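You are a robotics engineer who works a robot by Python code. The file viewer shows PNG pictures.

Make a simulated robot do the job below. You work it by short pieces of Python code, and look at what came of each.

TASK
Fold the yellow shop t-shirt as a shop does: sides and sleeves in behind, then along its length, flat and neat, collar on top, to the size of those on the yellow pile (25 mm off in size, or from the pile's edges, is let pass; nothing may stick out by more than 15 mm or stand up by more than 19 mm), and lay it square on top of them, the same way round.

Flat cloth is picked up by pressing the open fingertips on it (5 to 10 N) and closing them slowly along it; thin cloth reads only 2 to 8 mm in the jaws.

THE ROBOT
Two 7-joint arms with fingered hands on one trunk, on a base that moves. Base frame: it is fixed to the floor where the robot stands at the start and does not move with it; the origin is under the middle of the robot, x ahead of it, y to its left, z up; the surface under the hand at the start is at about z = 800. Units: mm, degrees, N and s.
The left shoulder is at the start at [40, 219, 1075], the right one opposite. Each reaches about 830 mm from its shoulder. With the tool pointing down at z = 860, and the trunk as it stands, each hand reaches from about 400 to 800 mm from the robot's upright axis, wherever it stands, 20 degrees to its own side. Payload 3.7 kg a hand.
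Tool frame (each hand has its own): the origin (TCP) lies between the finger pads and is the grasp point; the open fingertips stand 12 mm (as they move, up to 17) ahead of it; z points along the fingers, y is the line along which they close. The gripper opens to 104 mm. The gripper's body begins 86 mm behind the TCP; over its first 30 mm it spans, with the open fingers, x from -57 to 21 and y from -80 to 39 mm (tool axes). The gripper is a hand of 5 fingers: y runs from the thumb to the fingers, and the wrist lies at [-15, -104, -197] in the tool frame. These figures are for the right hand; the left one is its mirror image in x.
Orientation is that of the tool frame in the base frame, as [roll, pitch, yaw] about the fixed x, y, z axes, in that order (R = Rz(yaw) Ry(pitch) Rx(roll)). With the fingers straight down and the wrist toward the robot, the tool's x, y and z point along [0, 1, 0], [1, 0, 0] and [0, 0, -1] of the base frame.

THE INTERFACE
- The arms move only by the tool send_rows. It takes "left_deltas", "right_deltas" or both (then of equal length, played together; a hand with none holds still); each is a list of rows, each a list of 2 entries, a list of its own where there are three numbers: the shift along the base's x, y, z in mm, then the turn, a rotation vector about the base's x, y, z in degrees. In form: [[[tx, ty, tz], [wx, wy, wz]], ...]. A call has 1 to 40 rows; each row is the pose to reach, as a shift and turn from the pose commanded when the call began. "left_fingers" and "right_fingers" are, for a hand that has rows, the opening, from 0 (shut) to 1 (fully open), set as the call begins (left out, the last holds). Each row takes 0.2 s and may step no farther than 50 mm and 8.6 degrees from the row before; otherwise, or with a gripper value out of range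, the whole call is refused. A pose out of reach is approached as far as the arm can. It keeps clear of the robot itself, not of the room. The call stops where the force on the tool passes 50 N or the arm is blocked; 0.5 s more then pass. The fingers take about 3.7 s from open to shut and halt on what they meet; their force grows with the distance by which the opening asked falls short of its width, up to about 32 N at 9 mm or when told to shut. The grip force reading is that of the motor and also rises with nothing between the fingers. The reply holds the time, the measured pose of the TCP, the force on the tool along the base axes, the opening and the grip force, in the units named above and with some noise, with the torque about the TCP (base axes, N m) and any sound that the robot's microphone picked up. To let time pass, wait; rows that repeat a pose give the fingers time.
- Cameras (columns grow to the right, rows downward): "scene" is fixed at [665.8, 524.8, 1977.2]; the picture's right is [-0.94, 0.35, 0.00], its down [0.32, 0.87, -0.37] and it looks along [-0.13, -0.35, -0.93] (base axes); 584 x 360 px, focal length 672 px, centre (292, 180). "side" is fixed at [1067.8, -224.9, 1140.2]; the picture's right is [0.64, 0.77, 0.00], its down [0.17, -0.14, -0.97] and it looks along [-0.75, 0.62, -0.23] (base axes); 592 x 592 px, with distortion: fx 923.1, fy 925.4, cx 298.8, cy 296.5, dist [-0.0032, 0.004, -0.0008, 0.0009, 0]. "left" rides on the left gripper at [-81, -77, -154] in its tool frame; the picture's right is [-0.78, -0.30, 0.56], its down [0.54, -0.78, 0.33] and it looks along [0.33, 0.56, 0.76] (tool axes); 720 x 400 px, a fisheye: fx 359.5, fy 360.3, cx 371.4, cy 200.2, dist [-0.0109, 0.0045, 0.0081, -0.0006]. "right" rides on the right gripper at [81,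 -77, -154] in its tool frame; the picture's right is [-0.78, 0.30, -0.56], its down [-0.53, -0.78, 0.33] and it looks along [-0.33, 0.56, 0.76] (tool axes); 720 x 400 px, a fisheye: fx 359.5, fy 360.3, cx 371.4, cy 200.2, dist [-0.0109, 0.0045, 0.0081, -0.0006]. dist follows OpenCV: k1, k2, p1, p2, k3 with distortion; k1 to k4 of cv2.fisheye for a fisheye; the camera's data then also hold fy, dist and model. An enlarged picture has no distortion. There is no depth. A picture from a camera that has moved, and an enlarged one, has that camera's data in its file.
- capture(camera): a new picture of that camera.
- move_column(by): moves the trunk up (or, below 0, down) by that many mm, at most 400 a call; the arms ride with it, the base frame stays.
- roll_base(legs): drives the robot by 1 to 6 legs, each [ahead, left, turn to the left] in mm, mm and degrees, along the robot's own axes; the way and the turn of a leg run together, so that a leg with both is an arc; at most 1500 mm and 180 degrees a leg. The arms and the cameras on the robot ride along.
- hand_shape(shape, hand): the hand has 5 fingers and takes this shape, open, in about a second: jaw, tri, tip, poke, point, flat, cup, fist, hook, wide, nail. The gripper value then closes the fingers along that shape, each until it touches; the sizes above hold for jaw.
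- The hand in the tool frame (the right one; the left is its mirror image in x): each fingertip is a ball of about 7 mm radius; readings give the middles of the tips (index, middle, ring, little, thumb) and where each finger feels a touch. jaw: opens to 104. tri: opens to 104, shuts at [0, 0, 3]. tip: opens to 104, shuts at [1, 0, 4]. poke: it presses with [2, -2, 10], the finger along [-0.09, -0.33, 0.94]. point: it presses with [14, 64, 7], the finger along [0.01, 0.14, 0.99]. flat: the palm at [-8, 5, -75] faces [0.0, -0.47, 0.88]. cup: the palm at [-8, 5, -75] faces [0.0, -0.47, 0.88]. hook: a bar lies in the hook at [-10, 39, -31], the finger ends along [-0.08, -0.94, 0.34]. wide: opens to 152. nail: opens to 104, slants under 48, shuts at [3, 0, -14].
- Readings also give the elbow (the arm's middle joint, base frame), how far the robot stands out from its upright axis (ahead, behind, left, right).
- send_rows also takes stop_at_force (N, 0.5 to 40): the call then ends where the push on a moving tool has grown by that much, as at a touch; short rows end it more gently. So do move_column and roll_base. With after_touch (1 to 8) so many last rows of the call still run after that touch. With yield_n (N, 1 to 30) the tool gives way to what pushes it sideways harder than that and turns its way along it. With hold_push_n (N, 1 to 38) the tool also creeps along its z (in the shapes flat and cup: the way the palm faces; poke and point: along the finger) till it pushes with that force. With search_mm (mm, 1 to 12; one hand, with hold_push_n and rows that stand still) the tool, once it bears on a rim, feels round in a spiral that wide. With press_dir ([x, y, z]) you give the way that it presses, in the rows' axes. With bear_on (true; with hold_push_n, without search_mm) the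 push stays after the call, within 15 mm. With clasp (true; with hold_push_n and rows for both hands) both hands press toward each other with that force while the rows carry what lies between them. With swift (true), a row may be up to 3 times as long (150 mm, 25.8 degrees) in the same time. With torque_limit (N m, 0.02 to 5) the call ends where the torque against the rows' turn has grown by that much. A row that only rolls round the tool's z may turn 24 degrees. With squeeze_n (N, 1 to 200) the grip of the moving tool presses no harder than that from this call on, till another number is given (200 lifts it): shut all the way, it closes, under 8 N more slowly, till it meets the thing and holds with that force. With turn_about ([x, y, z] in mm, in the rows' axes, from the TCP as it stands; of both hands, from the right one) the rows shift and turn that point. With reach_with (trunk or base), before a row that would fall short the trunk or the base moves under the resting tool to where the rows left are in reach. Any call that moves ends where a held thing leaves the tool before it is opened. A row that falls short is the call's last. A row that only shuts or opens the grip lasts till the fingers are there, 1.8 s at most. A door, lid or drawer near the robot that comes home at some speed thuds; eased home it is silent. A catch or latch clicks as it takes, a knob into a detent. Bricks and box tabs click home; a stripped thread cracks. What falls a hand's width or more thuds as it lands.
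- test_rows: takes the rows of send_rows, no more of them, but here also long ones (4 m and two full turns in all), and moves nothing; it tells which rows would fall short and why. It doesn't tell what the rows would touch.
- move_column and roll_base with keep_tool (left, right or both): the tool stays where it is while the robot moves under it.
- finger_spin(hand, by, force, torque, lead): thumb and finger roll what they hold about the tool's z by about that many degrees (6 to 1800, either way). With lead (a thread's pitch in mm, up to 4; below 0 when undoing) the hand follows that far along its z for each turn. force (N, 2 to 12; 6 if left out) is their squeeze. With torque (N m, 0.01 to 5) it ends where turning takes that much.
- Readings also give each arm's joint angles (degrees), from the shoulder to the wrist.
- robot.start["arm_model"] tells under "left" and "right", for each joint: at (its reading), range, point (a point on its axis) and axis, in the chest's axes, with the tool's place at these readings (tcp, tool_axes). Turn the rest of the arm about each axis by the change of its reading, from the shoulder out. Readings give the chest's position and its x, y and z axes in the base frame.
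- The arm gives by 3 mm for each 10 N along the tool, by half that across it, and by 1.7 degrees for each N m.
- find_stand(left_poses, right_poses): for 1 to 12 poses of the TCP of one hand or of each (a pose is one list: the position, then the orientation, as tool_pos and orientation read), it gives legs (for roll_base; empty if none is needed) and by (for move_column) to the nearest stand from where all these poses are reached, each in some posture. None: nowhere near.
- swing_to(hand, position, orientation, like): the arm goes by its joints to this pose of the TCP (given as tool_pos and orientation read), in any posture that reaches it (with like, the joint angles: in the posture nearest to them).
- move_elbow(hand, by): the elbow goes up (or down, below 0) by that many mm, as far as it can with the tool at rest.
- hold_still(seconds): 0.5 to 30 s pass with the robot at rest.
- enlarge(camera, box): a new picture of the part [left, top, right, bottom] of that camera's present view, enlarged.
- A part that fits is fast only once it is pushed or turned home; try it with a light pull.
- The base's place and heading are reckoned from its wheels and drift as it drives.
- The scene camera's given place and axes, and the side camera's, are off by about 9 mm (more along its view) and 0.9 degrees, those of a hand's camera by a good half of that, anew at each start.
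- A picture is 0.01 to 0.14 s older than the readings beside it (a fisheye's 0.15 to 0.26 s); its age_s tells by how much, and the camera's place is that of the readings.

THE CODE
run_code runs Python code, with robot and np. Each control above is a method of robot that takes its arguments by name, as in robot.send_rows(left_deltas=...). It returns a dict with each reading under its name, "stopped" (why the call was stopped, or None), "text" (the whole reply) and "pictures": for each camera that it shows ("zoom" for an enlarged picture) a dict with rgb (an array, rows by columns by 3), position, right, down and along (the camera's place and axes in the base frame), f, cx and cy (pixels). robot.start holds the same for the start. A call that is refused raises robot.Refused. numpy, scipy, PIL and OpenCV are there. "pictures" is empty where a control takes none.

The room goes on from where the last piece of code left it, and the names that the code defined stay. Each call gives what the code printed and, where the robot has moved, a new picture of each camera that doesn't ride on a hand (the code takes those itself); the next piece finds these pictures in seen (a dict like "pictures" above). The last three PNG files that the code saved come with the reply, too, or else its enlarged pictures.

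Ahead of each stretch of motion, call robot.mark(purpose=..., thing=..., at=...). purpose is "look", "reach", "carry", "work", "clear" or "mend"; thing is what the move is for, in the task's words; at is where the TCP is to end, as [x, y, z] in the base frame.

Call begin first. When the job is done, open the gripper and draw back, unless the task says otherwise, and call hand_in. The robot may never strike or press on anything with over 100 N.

Request:
begin()

```text
The code runs in /workdir/runs/start0.
clock: 0.0
left_tool_pos: [383.7, 420.5, 1047.2]
left_orientation: [-179.6, 0.4, 90.4]
left_ft_force: [0.0, 0.0, 0.0]
left_torque: [0.0, 0.0, 0.0]
left_opening: 103.5
left_gripper_force: 0.1
left_shape: jaw
left_fingertips: [[-5.7, 57.7, 3.1], [10.7, 58.6, 4.1], [27.7, 60.5, 0.4], [42.5, 56.3, -18.6], [-0.7, -59.6, 1.9]]
left_joint angles: [13.5, 89.5, 22.6, 114.5, 89.3, -89.6, 24.8]
left_elbow: [57.1, 535.9, 1084.0]
right_tool_pos: [605.7, -46.2, 1045.8]
right_orientation: [180.0, 0.4, 89.6]
right_ft_force: [0.0, 0.0, 0.0]
right_torque: [0.0, 0.0, 0.0]
right_opening: 103.7
right_gripper_force: 0.1
right_shape: jaw
right_fingertips: [[5.9, 58.0, 2.2], [-10.8, 59.1, 4.7], [-28.3, 58.4, 0.9], [-43.0, 56.7, -19.5], [-0.5, -58.9, 1.5]]
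right_joint angles: [96.2, 14.1, -66.2, 73.0, -123.4, 94.8, -128.7]
right_elbow: [349.0, -278.9, 1117.1]
trunk travel left (down, up): [-312.0, 159.0]
robot x, y, heading: [-0.4, -0.5, 0.0]
stands out: [680.0, 390.0, 600.0, 350.0]
chest position: [1.6, 2.1, 1074.4]
chest axes: [[1.0, 0.0, -0.0015], [0.0, 1.0, -0.0018], [0.0015, 0.0018, 1.0]]
at 0 s; pictures: scene, side
```

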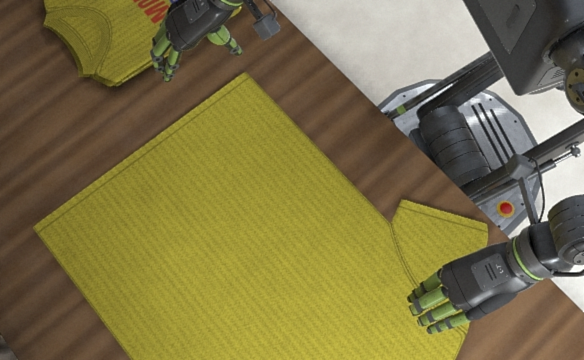

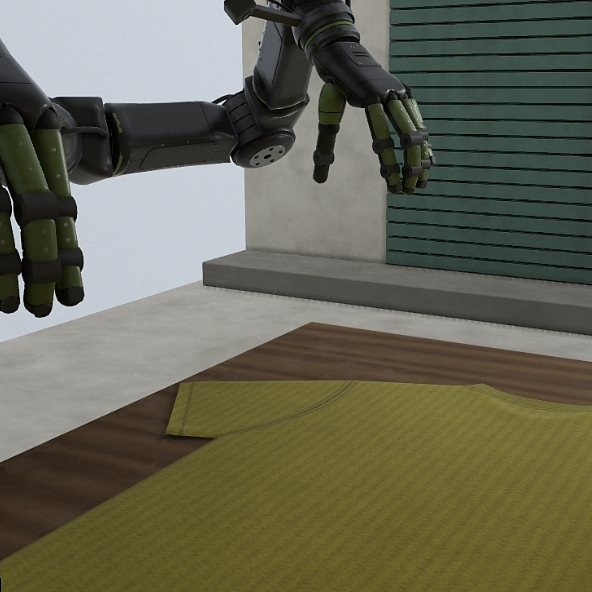

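```python
from PIL import Image
import cv2, json
print(robot.start.keys())
print(robot.start['arm_model'])
P={}
for c in ['scene','side','left','right']:
    r=robot.capture(camera=c)
    p=r['pictures'][c]; P[c]=p
    print(c,{k:v for k,v in p.items() if k!='rgb'})
for c in ['scene','left','right']:
    im=Image.fromarray(P[c]['rgb']); im.resize((im.width*2,im.height*2),Image.LANCZOS).save(c+'.png')
```

```text
dict_keys(['stopped', 'text', 'clock', 'left_tool_pos', 'left_orientation', 'left_ft_force', 'left_torque', 'left_opening', 'left_gripper_force', 'left_shape', 'left_fingertips', 'left_joint angles', 'left_elbow', 'right_tool_pos', 'right_orientation', 'right_ft_force', 'right_torque', 'right_opening', 'right_gripper_force', 'right_shape', 'right_fingertips', 'right_joint angles', 'right_elbow', 'trunk travel left (down, up)', 'robot x, y, heading', 'stands out', 'chest position', 'chest axes', 'pictures', 'arm_model'])
{'left': {'at': [13.51, 89.53, 22.57, 114.51, 89.34, -89.59, 24.8], 'range': [[-66.0, 170.0], [-23.0, 147.0], [-147.0, 147.0], [2.0, 144.0], [-164.0, 164.0], [-115.0, 115.0], [-172.0, 172.0]], 'point': [[38.4, 148.6, 0.9], [38.4, 217.2, 1.0], [38.6, 312.3, 0.5], [55.2, 534.4, 10.9], [130.7, 513.9, 66.2], [276.8, 431.7, 173.6], [309.7, 431.8, 129.6]], 'axis': [[0.0, -1.0, -0.0018], [0.972, -0.0004, 0.235], [-0.0019, -1.0, 0.0062], [0.5901, -0.0061, -0.8073], [-0.7338, 0.4129, -0.5396], [-0.3298, -0.9108, -0.2485], [-0.5993, -0.0014, 0.8005]], 'slides': [False, False, False, False, False, False, False], 'tcp': [380.7, 416.8, -23.9], 'tool_axes': [[-0.0067, 1.0, -0.0032], [1.0, 0.0067, -0.0032], [-0.0032, -0.0032, -1.0]]}, 'right': {'at': [96.17, 14.15, -66.16, 73.05, -123.4, 94.77, -128.67], 'range': [[-66.0, 170.0], [-23.0, 147.0], [-147.0, 147.0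], [2.0, 144.0], [-164.0, 164.0], [-115.0, 115.0], [-172.0, 172.0]], 'point': [[38.4, -152.6, 0.4], [38.4, -221.1, 0.2], [130.2, -244.4, 10.2], [347.8, -281.0, 42.1], [407.5, -218.1, 82.9], [497.4, -63.5, 170.4], [530.6, -63.9, 126.6]], 'axis': [[0.0, -1.0, -0.0018], [0.1089, 0.0018, -0.9941], [0.9639, -0.2446, 0.1051], [-0.1978, -0.3936, 0.8978], [0.4515, 0.7763, 0.4398], [-0.6175, 0.6277, -0.474], [0.6043, -0.0071, -0.7967]], 'slides': [False, False, False, False, False, False, False], 'tcp': [602.5, -50.0, -26.5], 'tool_axes': [[0.0072, 1.0, -0.0035], [1.0, -0.0072, 0.0032], [0.0032, -0.0035, -1.0]]}}
scene {'position': array([ 665.8,  524.8, 1977.2]), 'right': array([-0.9376,  0.3477,  0.    ]), 'down': array([ 0.3233,  0.8718, -0.3681]), 'along': array([-0.128 , -0.3451, -0.9298]), 'f': 671.8, 'cx': 292.0, 'cy': 180.0, 'age_s': 0.049}
side {'position': array([1067.8, -224.9, 1140.2]), 'right': array([0.6367, 0.7711, 0.    ]), 'down': array([ 0.1749, -0.1444, -0.9739]), 'along': array([-0.751 ,  0.6202, -0.2268]), 'f': 923.1, 'cx': 298.8, 'cy': 296.5, 'fy': 925.4, 'dist': array([-0.0032,  0.004 , -0.0008,  0.0009,  0.    ]), 'model': 'radial', 'age_s': 0.102}
left {'position': array([ 307.7,  339.8, 1202.5]), 'right': array([-0.2949, -0.7814, -0.5499]), 'down': array([-0.7821,  0.528 , -0.331 ]), 'along': array([ 0.549 ,  0.3325, -0.7668]), 'f': 359.5, 'cx': 371.4, 'cy': 200.2, 'fy': 360.3, 'dist': array([-0.0109,  0.0045,  0.0081, -0.0006]), 'model': 'fisheye', 'age_s': 0.224}
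right {'position': array([ 529. ,   36.4, 1198.8]), 'right': array([ 0.2898, -0.7747,  0.5619]), 'down': array([-0.781 , -0.5309, -0.3291]), 'along': array([ 0.5533, -0.3436, -0.7588]), 'f': 359.5, 'cx': 371.4, 'cy': 200.2, 'fy': 360.3, 'dist': array([-0.0109,  0.0045,  0.0081, -0.0006]), 'model': 'fisheye', 'age_s': 0.157}
at 0 s; pictures: scene.png, left.png, right.png
```

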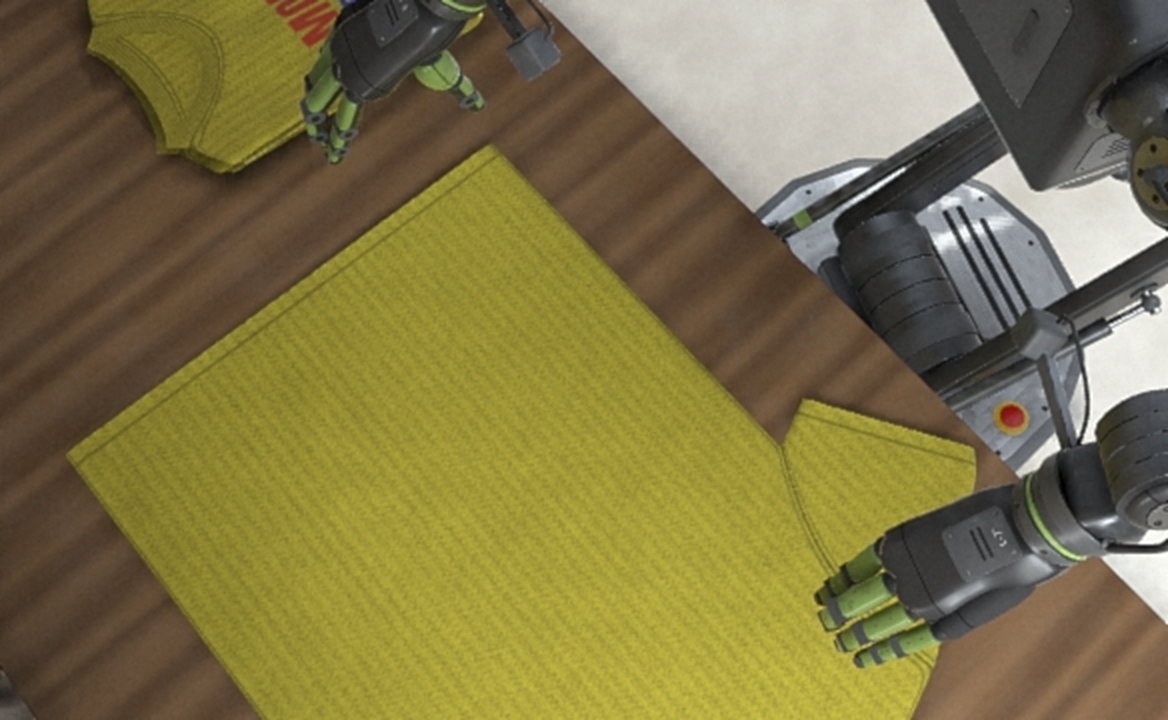

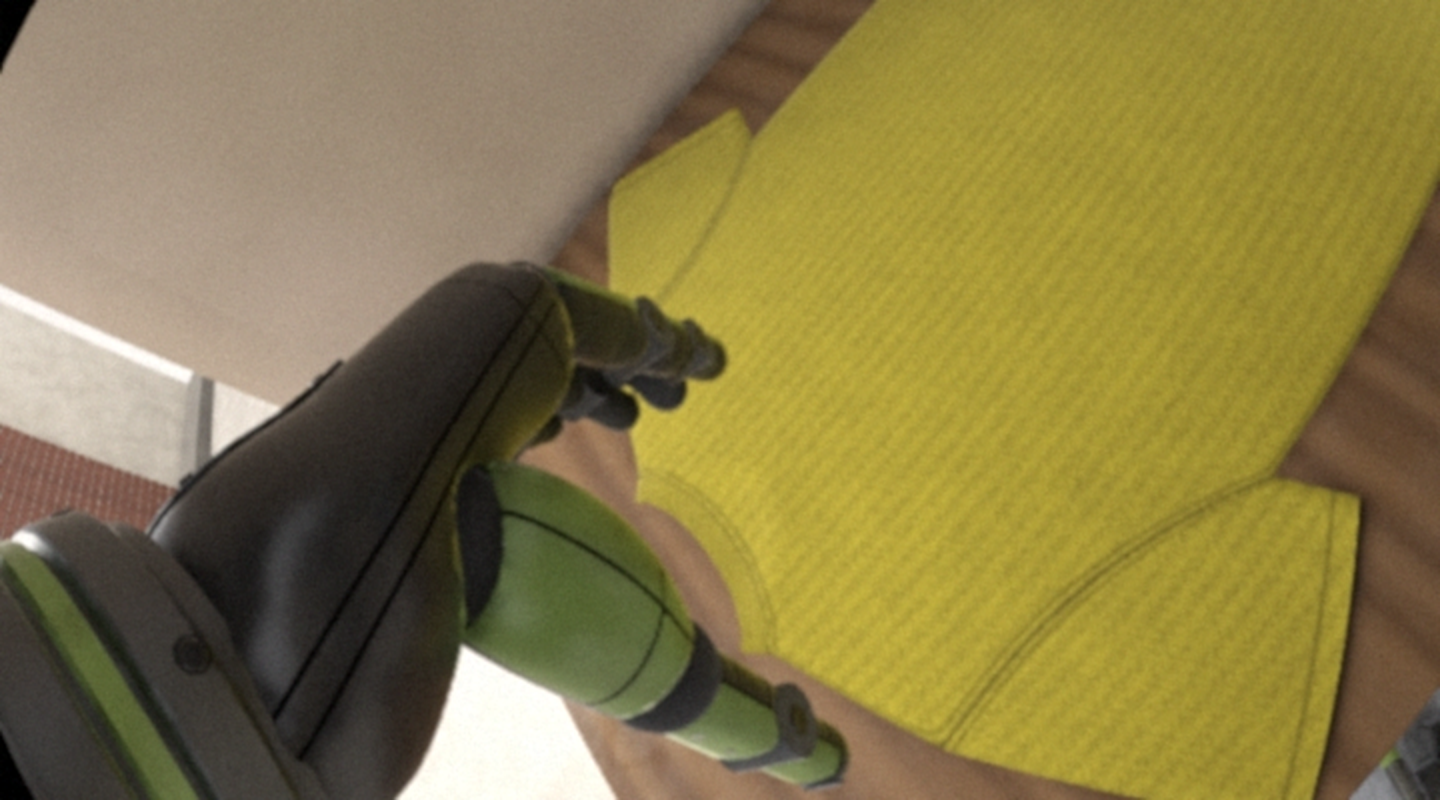

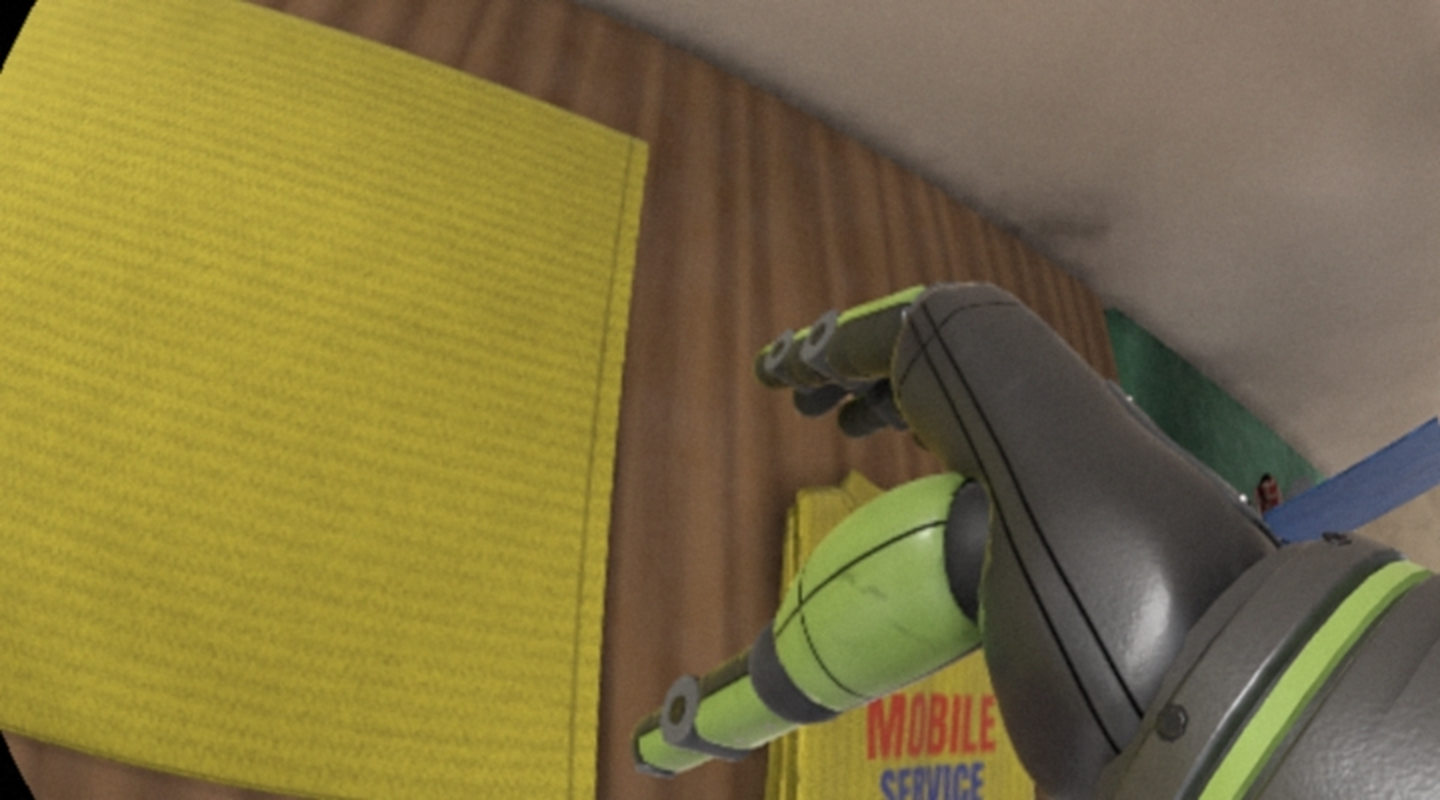

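```python
from scipy.spatial.transform import Rotation as Rot
from PIL import ImageDraw
def proj(p,X):
    X=np.asarray(X,float); d=X-p['position']
    x=d@p['right']; y=d@p['down']; z=d@p['along']
    fy=p.get('fy',p['f'])
    if p.get('model')=='fisheye':
        r=np.hypot(x,y); th=np.arctan2(r,z); k=p['dist']
        td=th*(1+k[0]*th**2+k[1]*th**4+k[2]*th**6+k[3]*th**8)
        u=p['cx']+p['f']*td*x/np.maximum(r,1e-9); v=p['cy']+fy*td*y/np.maximum(r,1e-9)
        bad=th>1.35
    else:
        a=x/z;b=y/z
        if 'dist' in p and p['dist'] is not None:
            k1,k2,p1,p2,k3=p['dist']; r2=a*a+b*b
            s=1+k1*r2+k2*r2**2+k3*r2**3
            a,b=a*s+2*p1*a*b+p2*(r2+2*a*a), b*s+p1*(r2+2*b*b)+2*p2*a*b
        u=p['cx']+p['f']*a; v=p['cy']+fy*b; bad=z<=1
    u=np.where(bad,-1e4,u); v=np.where(bad,-1e4,v)
    return np.stack([u,v],-1)
def ray(p,u,v):
    fy=p.get('fy',p['f']); a=(u-p['cx'])/p['f']; b=(v-p['cy'])/fy
    if p.get('model')=='fisheye':
        td=np.hypot(a,b); th=td; k=p['dist']
        for i in range(20): th=td/(1+k[0]*th**2+k[1]*th**4+k[2]*th**6+k[3]*th**8)
        d=np.array([np.sin(th)*a/max(td,1e-9),np.sin(th)*b/max(td,1e-9),np.cos(th)])
    else:
        if 'dist' in p and p['dist'] is not None:
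            K=np.array([[p['f'],0,p['cx']],[0,fy,p['cy']],[0,0,1]])
            a,b=cv2.undistortPoints(np.array([[[u,v]]],float),K,np.array(p['dist']))[0,0]
        d=np.array([a,b,1.])
    d=d[0]*p['right']+d[1]*p['down']+d[2]*p['along']
    return d/np.linalg.norm(d)
def hit(p,u,v,z=800):
    d=ray(p,u,v); t=(z-p['position'][2])/d[2]; return p['position']+t*d
def ortho(p,z=800,xr=(150,1150),yr=(-500,900),s=1.0,grid=100,name=None):
    # picture: up = +x, left = +y
    xs=np.arange(xr[1],xr[0],-1/s); ys=np.arange(yr[1],yr[0],-1/s)
    Y,X=np.meshgrid(ys,xs)
    uv=proj(p,np.stack([X,Y,np.full_like(X,z)],-1)).astype(np.float32)
    im=cv2.remap(p['rgb'],uv[...,0],uv[...,1],cv2.INTER_CUBIC)
    im=Image.fromarray(im)
    if grid:
        d=ImageDraw.Draw(im,'RGBA')
        for x in range(int(np.ceil(xr[0]/grid))*grid,xr[1],grid):
            d.line([(0,(xr[1]-x)*s),(im.width,(xr[1]-x)*s)],fill=(0,255,255,90)); d.text((2,(xr[1]-x)*s),str(x),fill=(255,255,255))
        for y in range(int(np.ceil(yr[0]/grid))*grid,yr[1],grid):
            d.line([((yr[1]-y)*s,0),((yr[1]-y)*s,im.height)],fill=(0,255,255,90)); d.text(((yr[1]-y)*s+2,2),str(y),fill=(255,255,255))
    if name: im.save(name)
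    return im
P0=dict(P)
for c in ['scene','left','right']: ortho(P[c],name='o_'+c+'.png')
```

```text
at 0 s; pictures: o_scene.png, o_left.png, o_right.png
```

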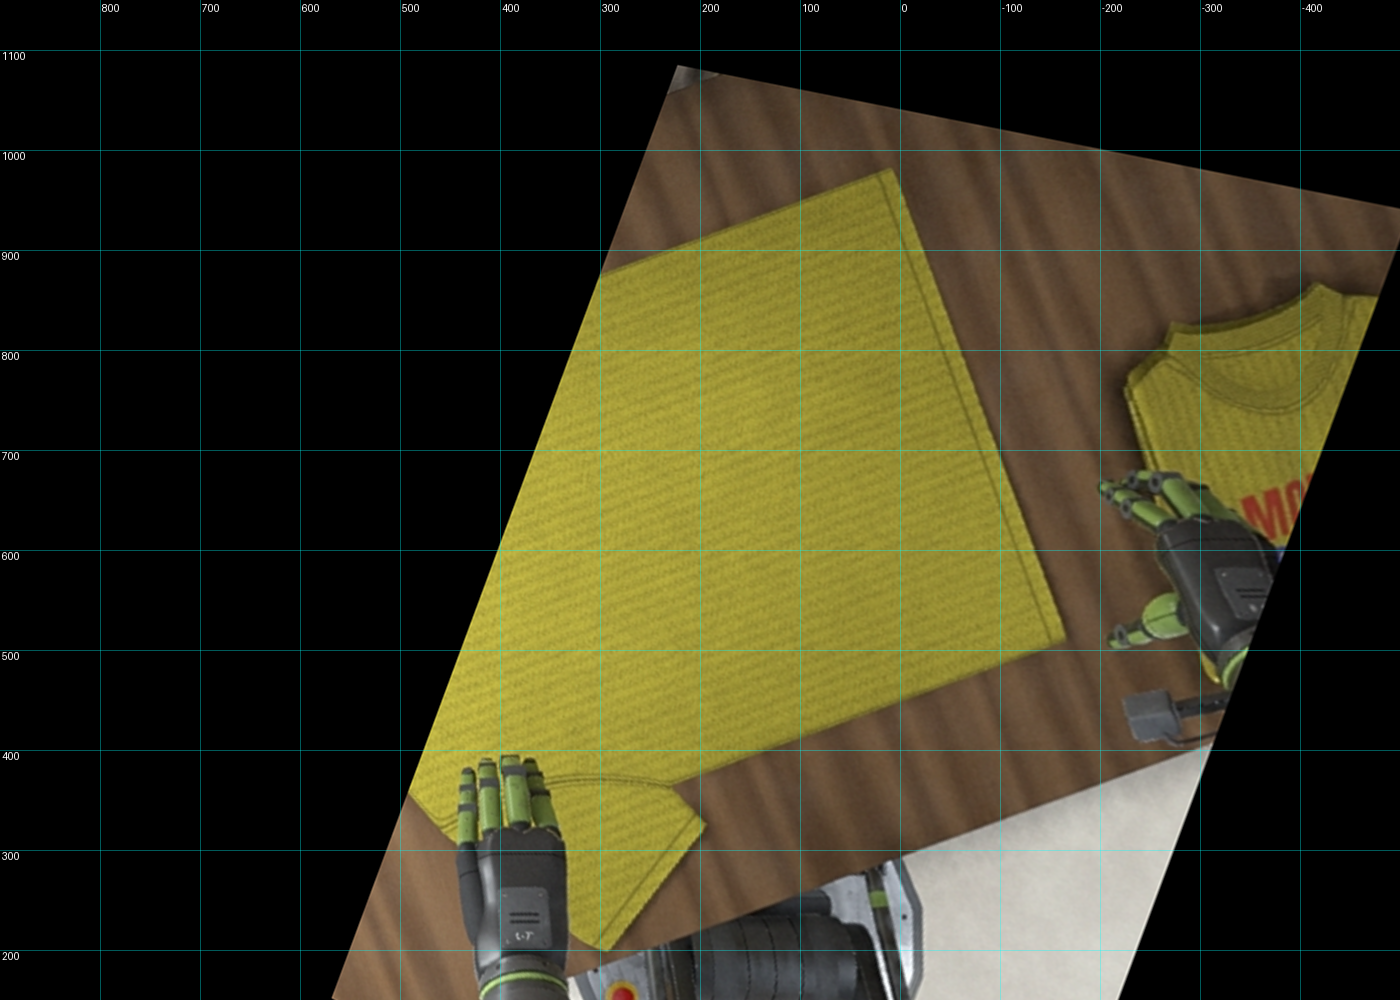

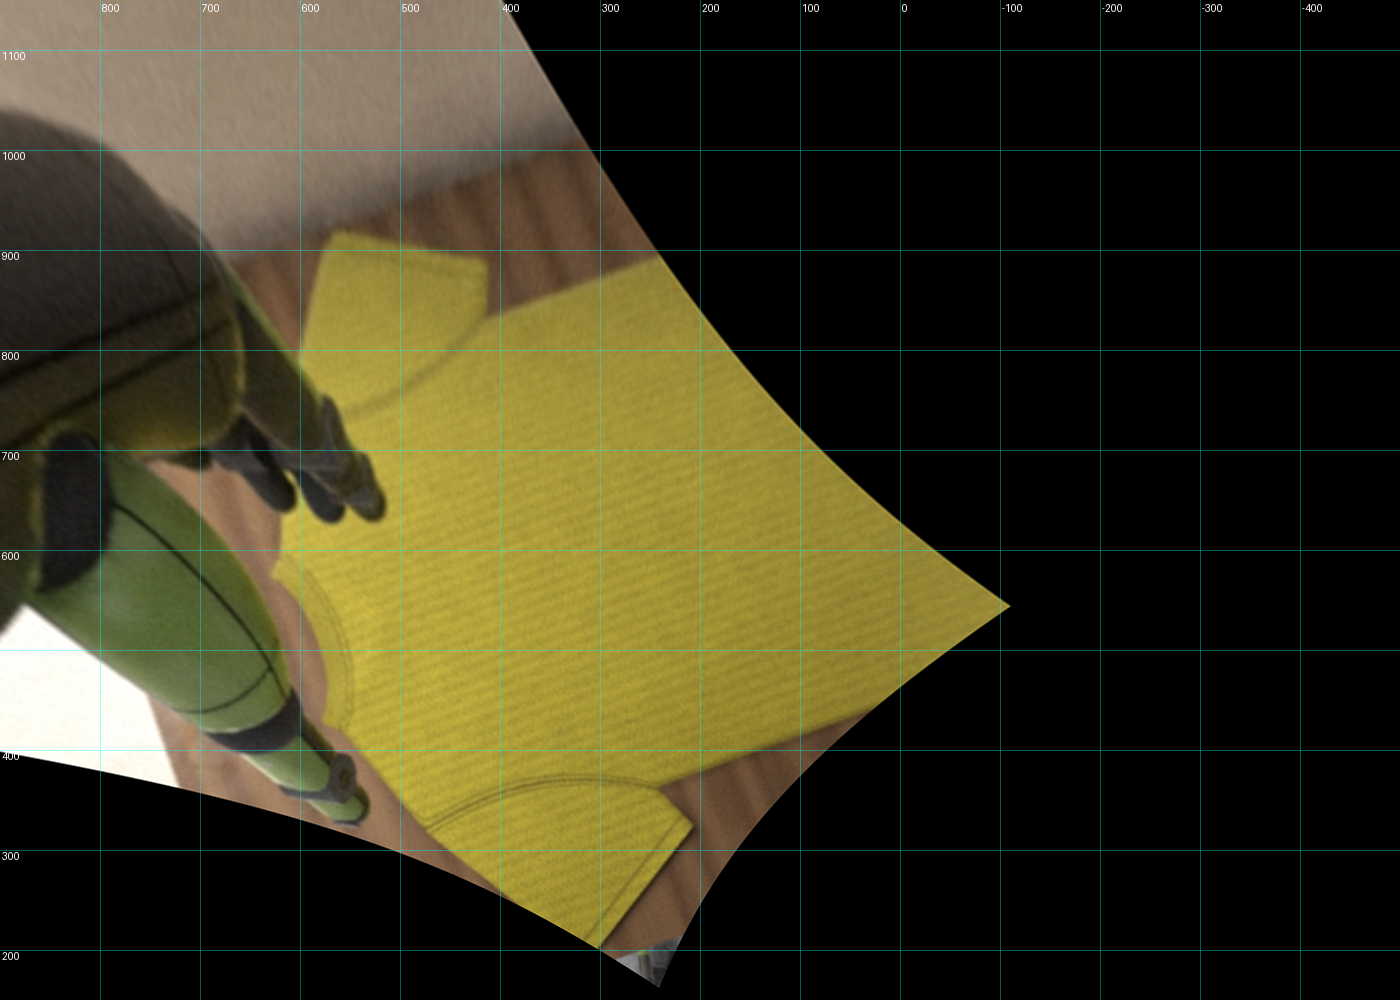

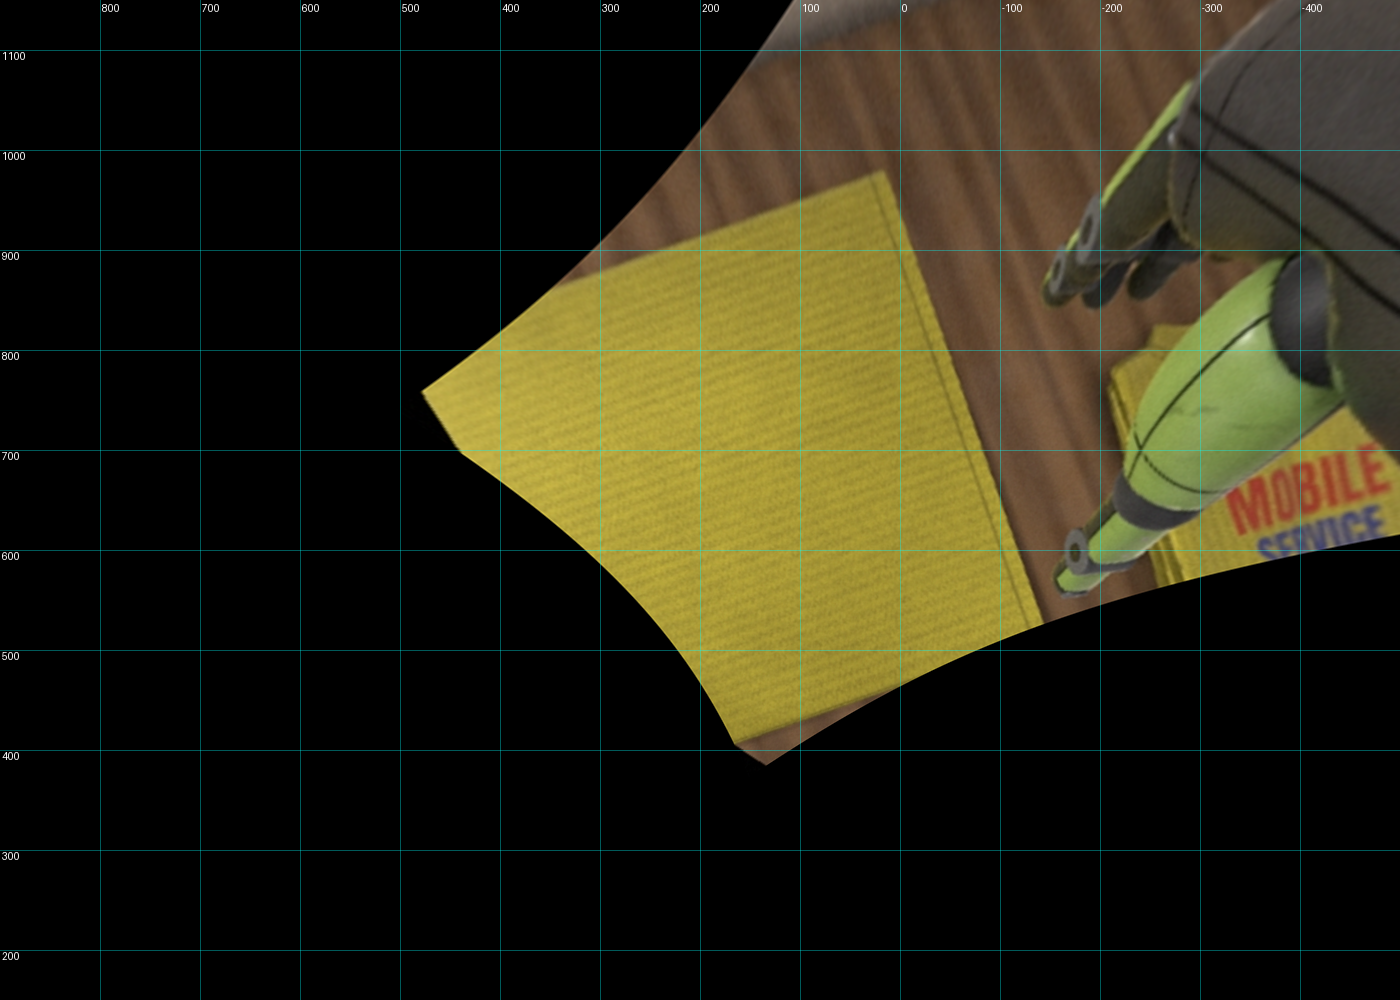

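```python
r=robot.enlarge(camera='scene',box=[30,0,270,110]); Z1=r['pictures']['zoom']
print({k:v for k,v in Z1.items() if k!='rgb'},Z1['rgb'].shape)
Image.fromarray(Z1['rgb']).save('z1.png')
r=robot.enlarge(camera='scene',box=[370,0,584,260]); Z2=r['pictures']['zoom']
Image.fromarray(Z2['rgb']).save('z2.png')
r=robot.enlarge(camera='right',box=[340,200,600,400]); Z3=r['pictures']['zoom']
Image.fromarray(Z3['rgb']).save('z3.png')
```

```text
{'position': array([ 665.8,  524.8, 1977.2]), 'right': array([-0.9376,  0.3477,  0.    ]), 'down': array([ 0.3233,  0.8718, -0.3681]), 'along': array([-0.128 , -0.3451, -0.9298]), 'f': 1634.6, 'cx': 637.5, 'cy': 438.0, 'age_s': 0.049} (360, 584, 3)
at 0 s; pictures: z1.png, z2.png, z3.png
```

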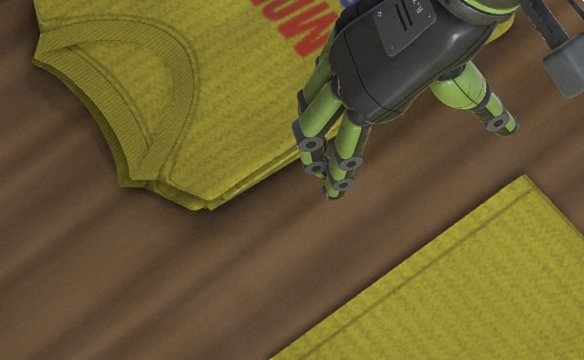

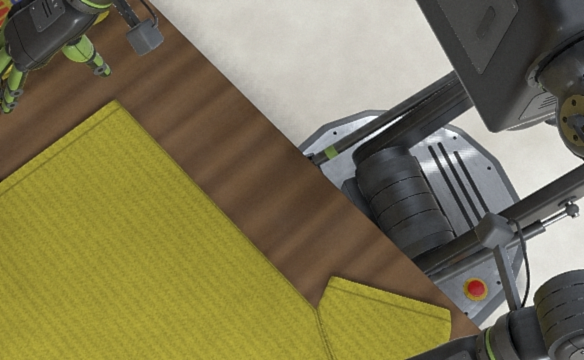

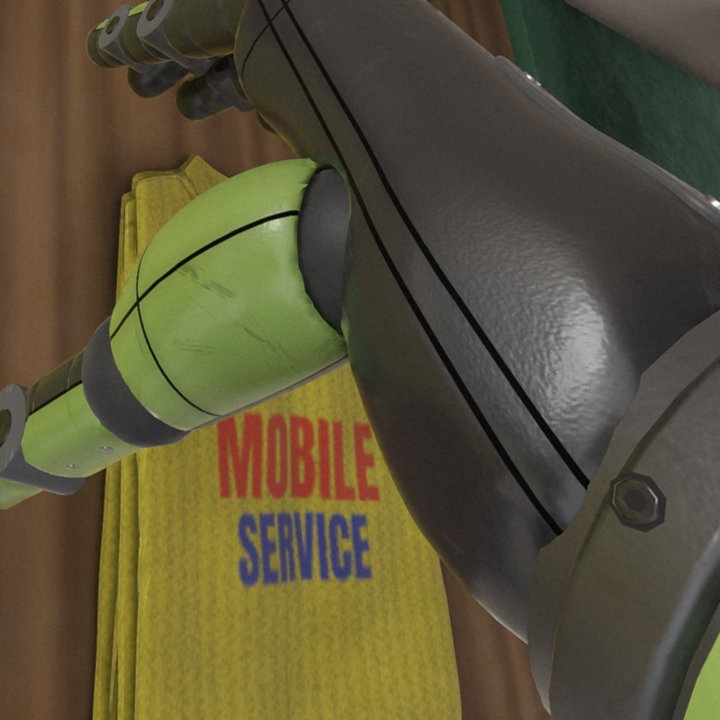

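```python
TH=np.radians(20.0)
A=np.array([np.cos(TH),np.sin(TH),0]); B=np.array([-np.sin(TH),np.cos(TH),0]); ZZ=np.array([0,0,1.])
def W(a,b,z): return a*A+b*B+z*ZZ
def T(X): X=np.asarray(X,float); return np.array([X@A,X@B,X[2]])
def ortab(p,z=800,ar=(200,1100),br=(-800,500),s=1.0,grid=50,name=None):
    xs=np.arange(ar[1],ar[0],-1/s); ys=np.arange(br[1],br[0],-1/s)
    Y,X=np.meshgrid(ys,xs)
    Pw=X[...,None]*A+Y[...,None]*B+z*ZZ
    uv=proj(p,Pw).astype(np.float32)
    im=Image.fromarray(cv2.remap(p['rgb'],uv[...,0],uv[...,1],cv2.INTER_CUBIC))
    if grid:
        d=ImageDraw.Draw(im,'RGBA')
        for x in range(int(np.ceil(ar[0]/grid))*grid,ar[1],grid):
            d.line([(0,(ar[1]-x)*s),(im.width,(ar[1]-x)*s)],fill=(0,255,255,70)); d.text((2,(ar[1]-x)*s),str(x),fill=(255,255,255))
        for y in range(int(np.ceil(br[0]/grid))*grid,br[1],grid):
            d.line([((br[1]-y)*s,0),((br[1]-y)*s,im.height)],fill=(0,255,255,70)); d.text(((br[1]-y)*s+2,2),str(y),fill=(255,255,255))
    if name: im.save(name)
    return im
print({k:v for k,v in Z3.items() if k!='rgb'})
ortab(Z1,825,(300,800),(-800,-300),2,name='a.png')
ortab(Z3,825,(300,800),(-800,-300),2,name='b.png')
ortab(P0['scene'],800,name='c.png')
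def tri(obs):
    M=np.zeros((3,3)); v=np.zeros(3)
    for p,u,w in obs:
        d=ray(p,u,w); Q=np.eye(3)-np.outer(d,d); M+=Q; v+=Q@p['position']
    X=np.linalg.solve(M,v)
    return X,[np.linalg.norm(np.cross(X-p['position'],ray(p,u,w))) for p,u,w in obs]
X,e=tri([(P0['scene'],33.5,228),(P0['right'],324,72)]);print(T(X),e)
X,e=tri([(P0['scene'],402.5,199.5),(P0['left'],680,247.5),(P0['side'],166,434)]);print(T(X),e)
X,e=tri([(P0['scene'],487.5,224.5),(P0['side'],181,382)]);print(T(X),e)
```

```text
{'position': array([ 529. ,   36.4, 1198.8]), 'right': array([ 0.2898, -0.7747,  0.5619]), 'down': array([-0.781 , -0.5309, -0.3291]), 'along': array([ 0.5533, -0.3436, -0.7588]), 'f': 758.4, 'cx': 74.4, 'cy': 78.6, 'age_s': 0.157}
[ 925.45312425 -321.80647983  801.00151358] [np.float64(1.8065008994049496), np.float64(1.8065008994049607)]
[379.40878421  82.23767804 807.89971124] [np.float64(8.489506201571183), np.float64(4.078515613421889), np.float64(8.508190547657096)]
[298.53309786 213.82777831 810.64565276] [np.float64(7.412182688672723), np.float64(7.4121826886726705)]
at 0 s; pictures: a.png, b.png, c.png
```

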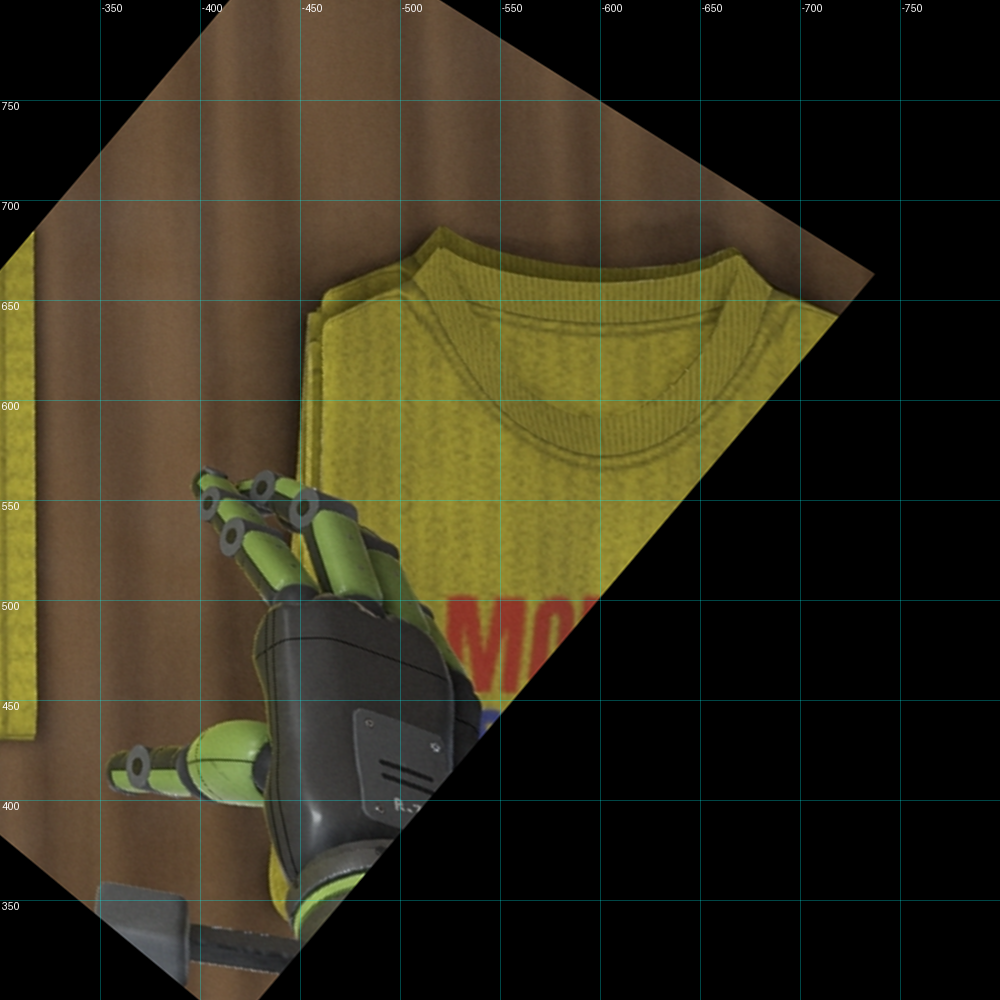

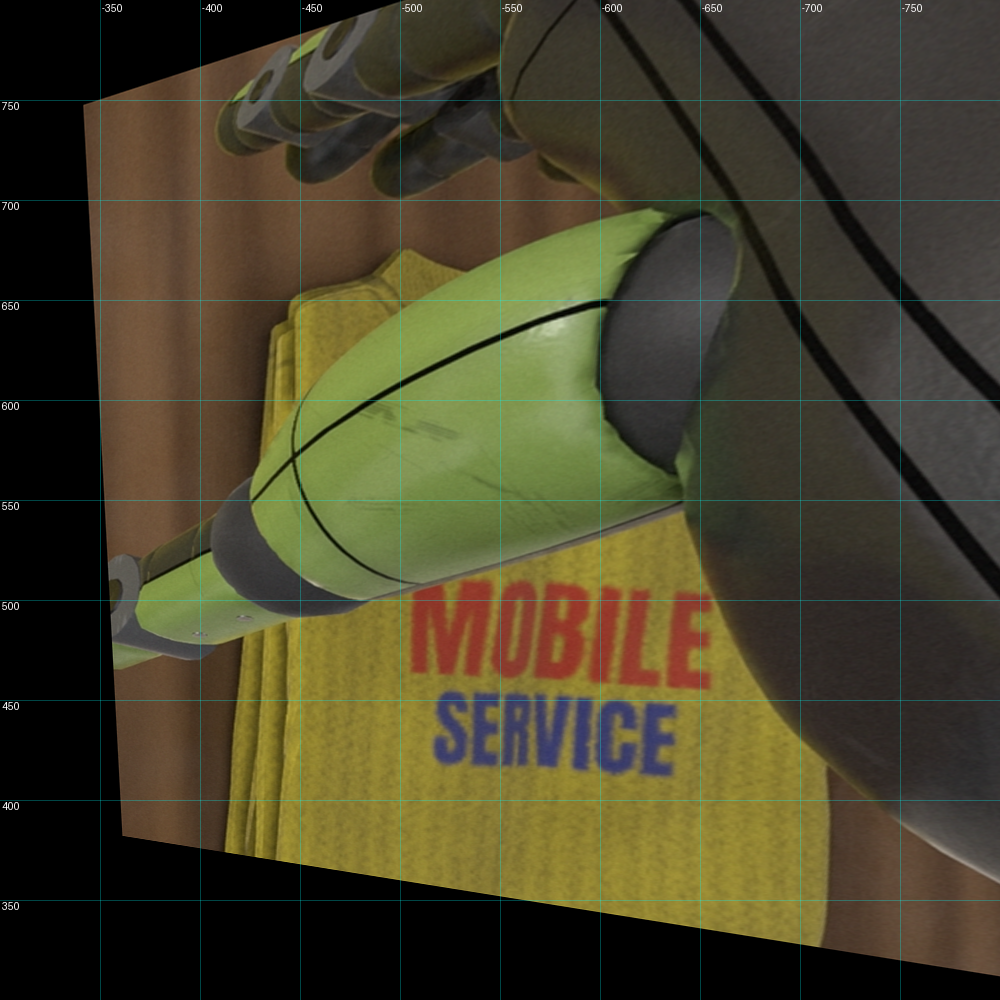

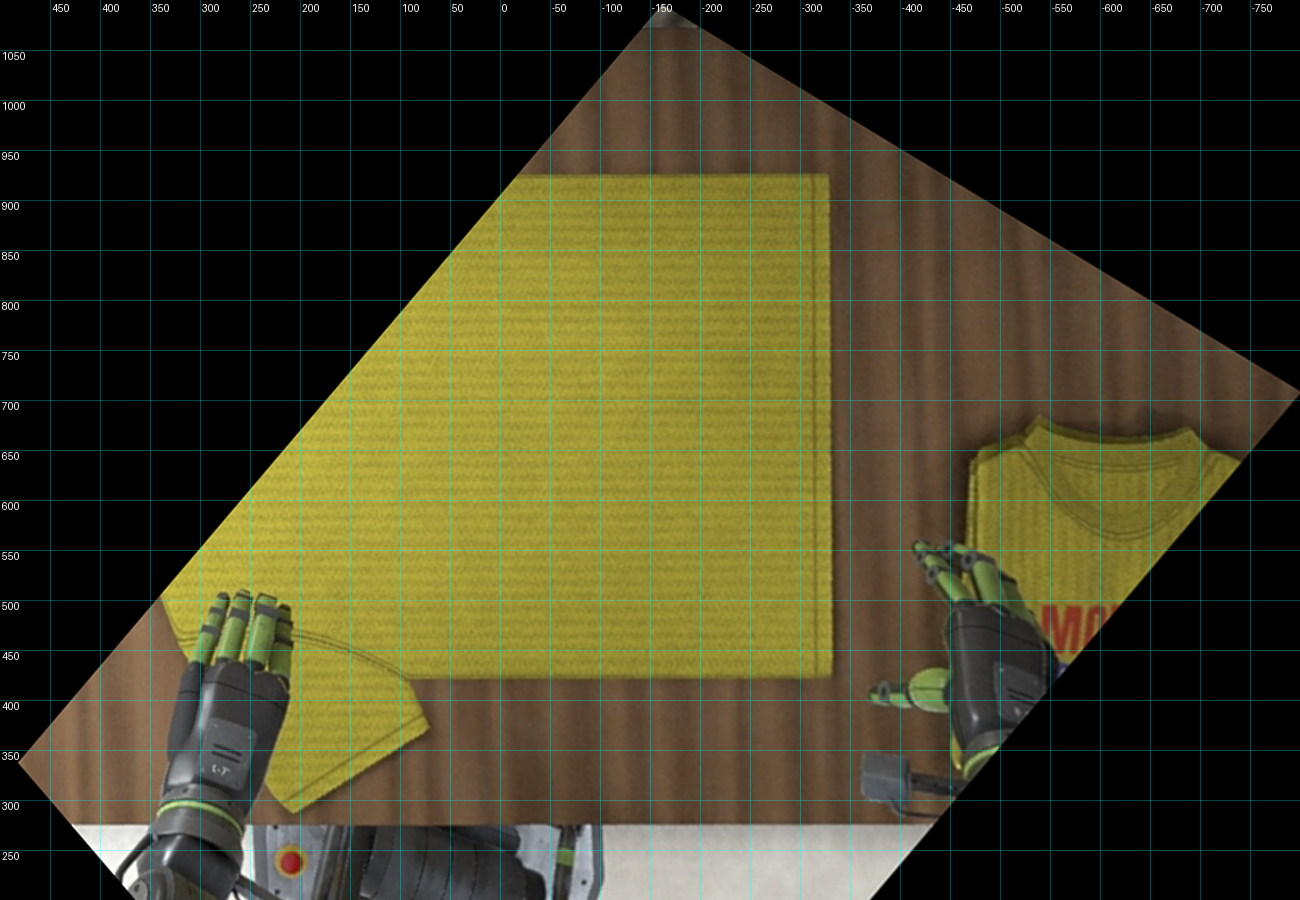

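```python
r=robot.enlarge(camera='right',box=[300,330,640,400]); Z4=r['pictures']['zoom']
ortab(Z4,825,(250,750),(-800,-300),2,name='a.png')
r=robot.enlarge(camera='left',box=[260,0,720,400]); Z5=r['pictures']['zoom']
ortab(Z5,800,(250,1150),(-350,550),1.2,name='b.png')
ortab(P0['side'],800,(200,1150),(-350,700),1.0,name='c.png')
```

```text
at 0 s; pictures: a.png, b.png, c.png
```

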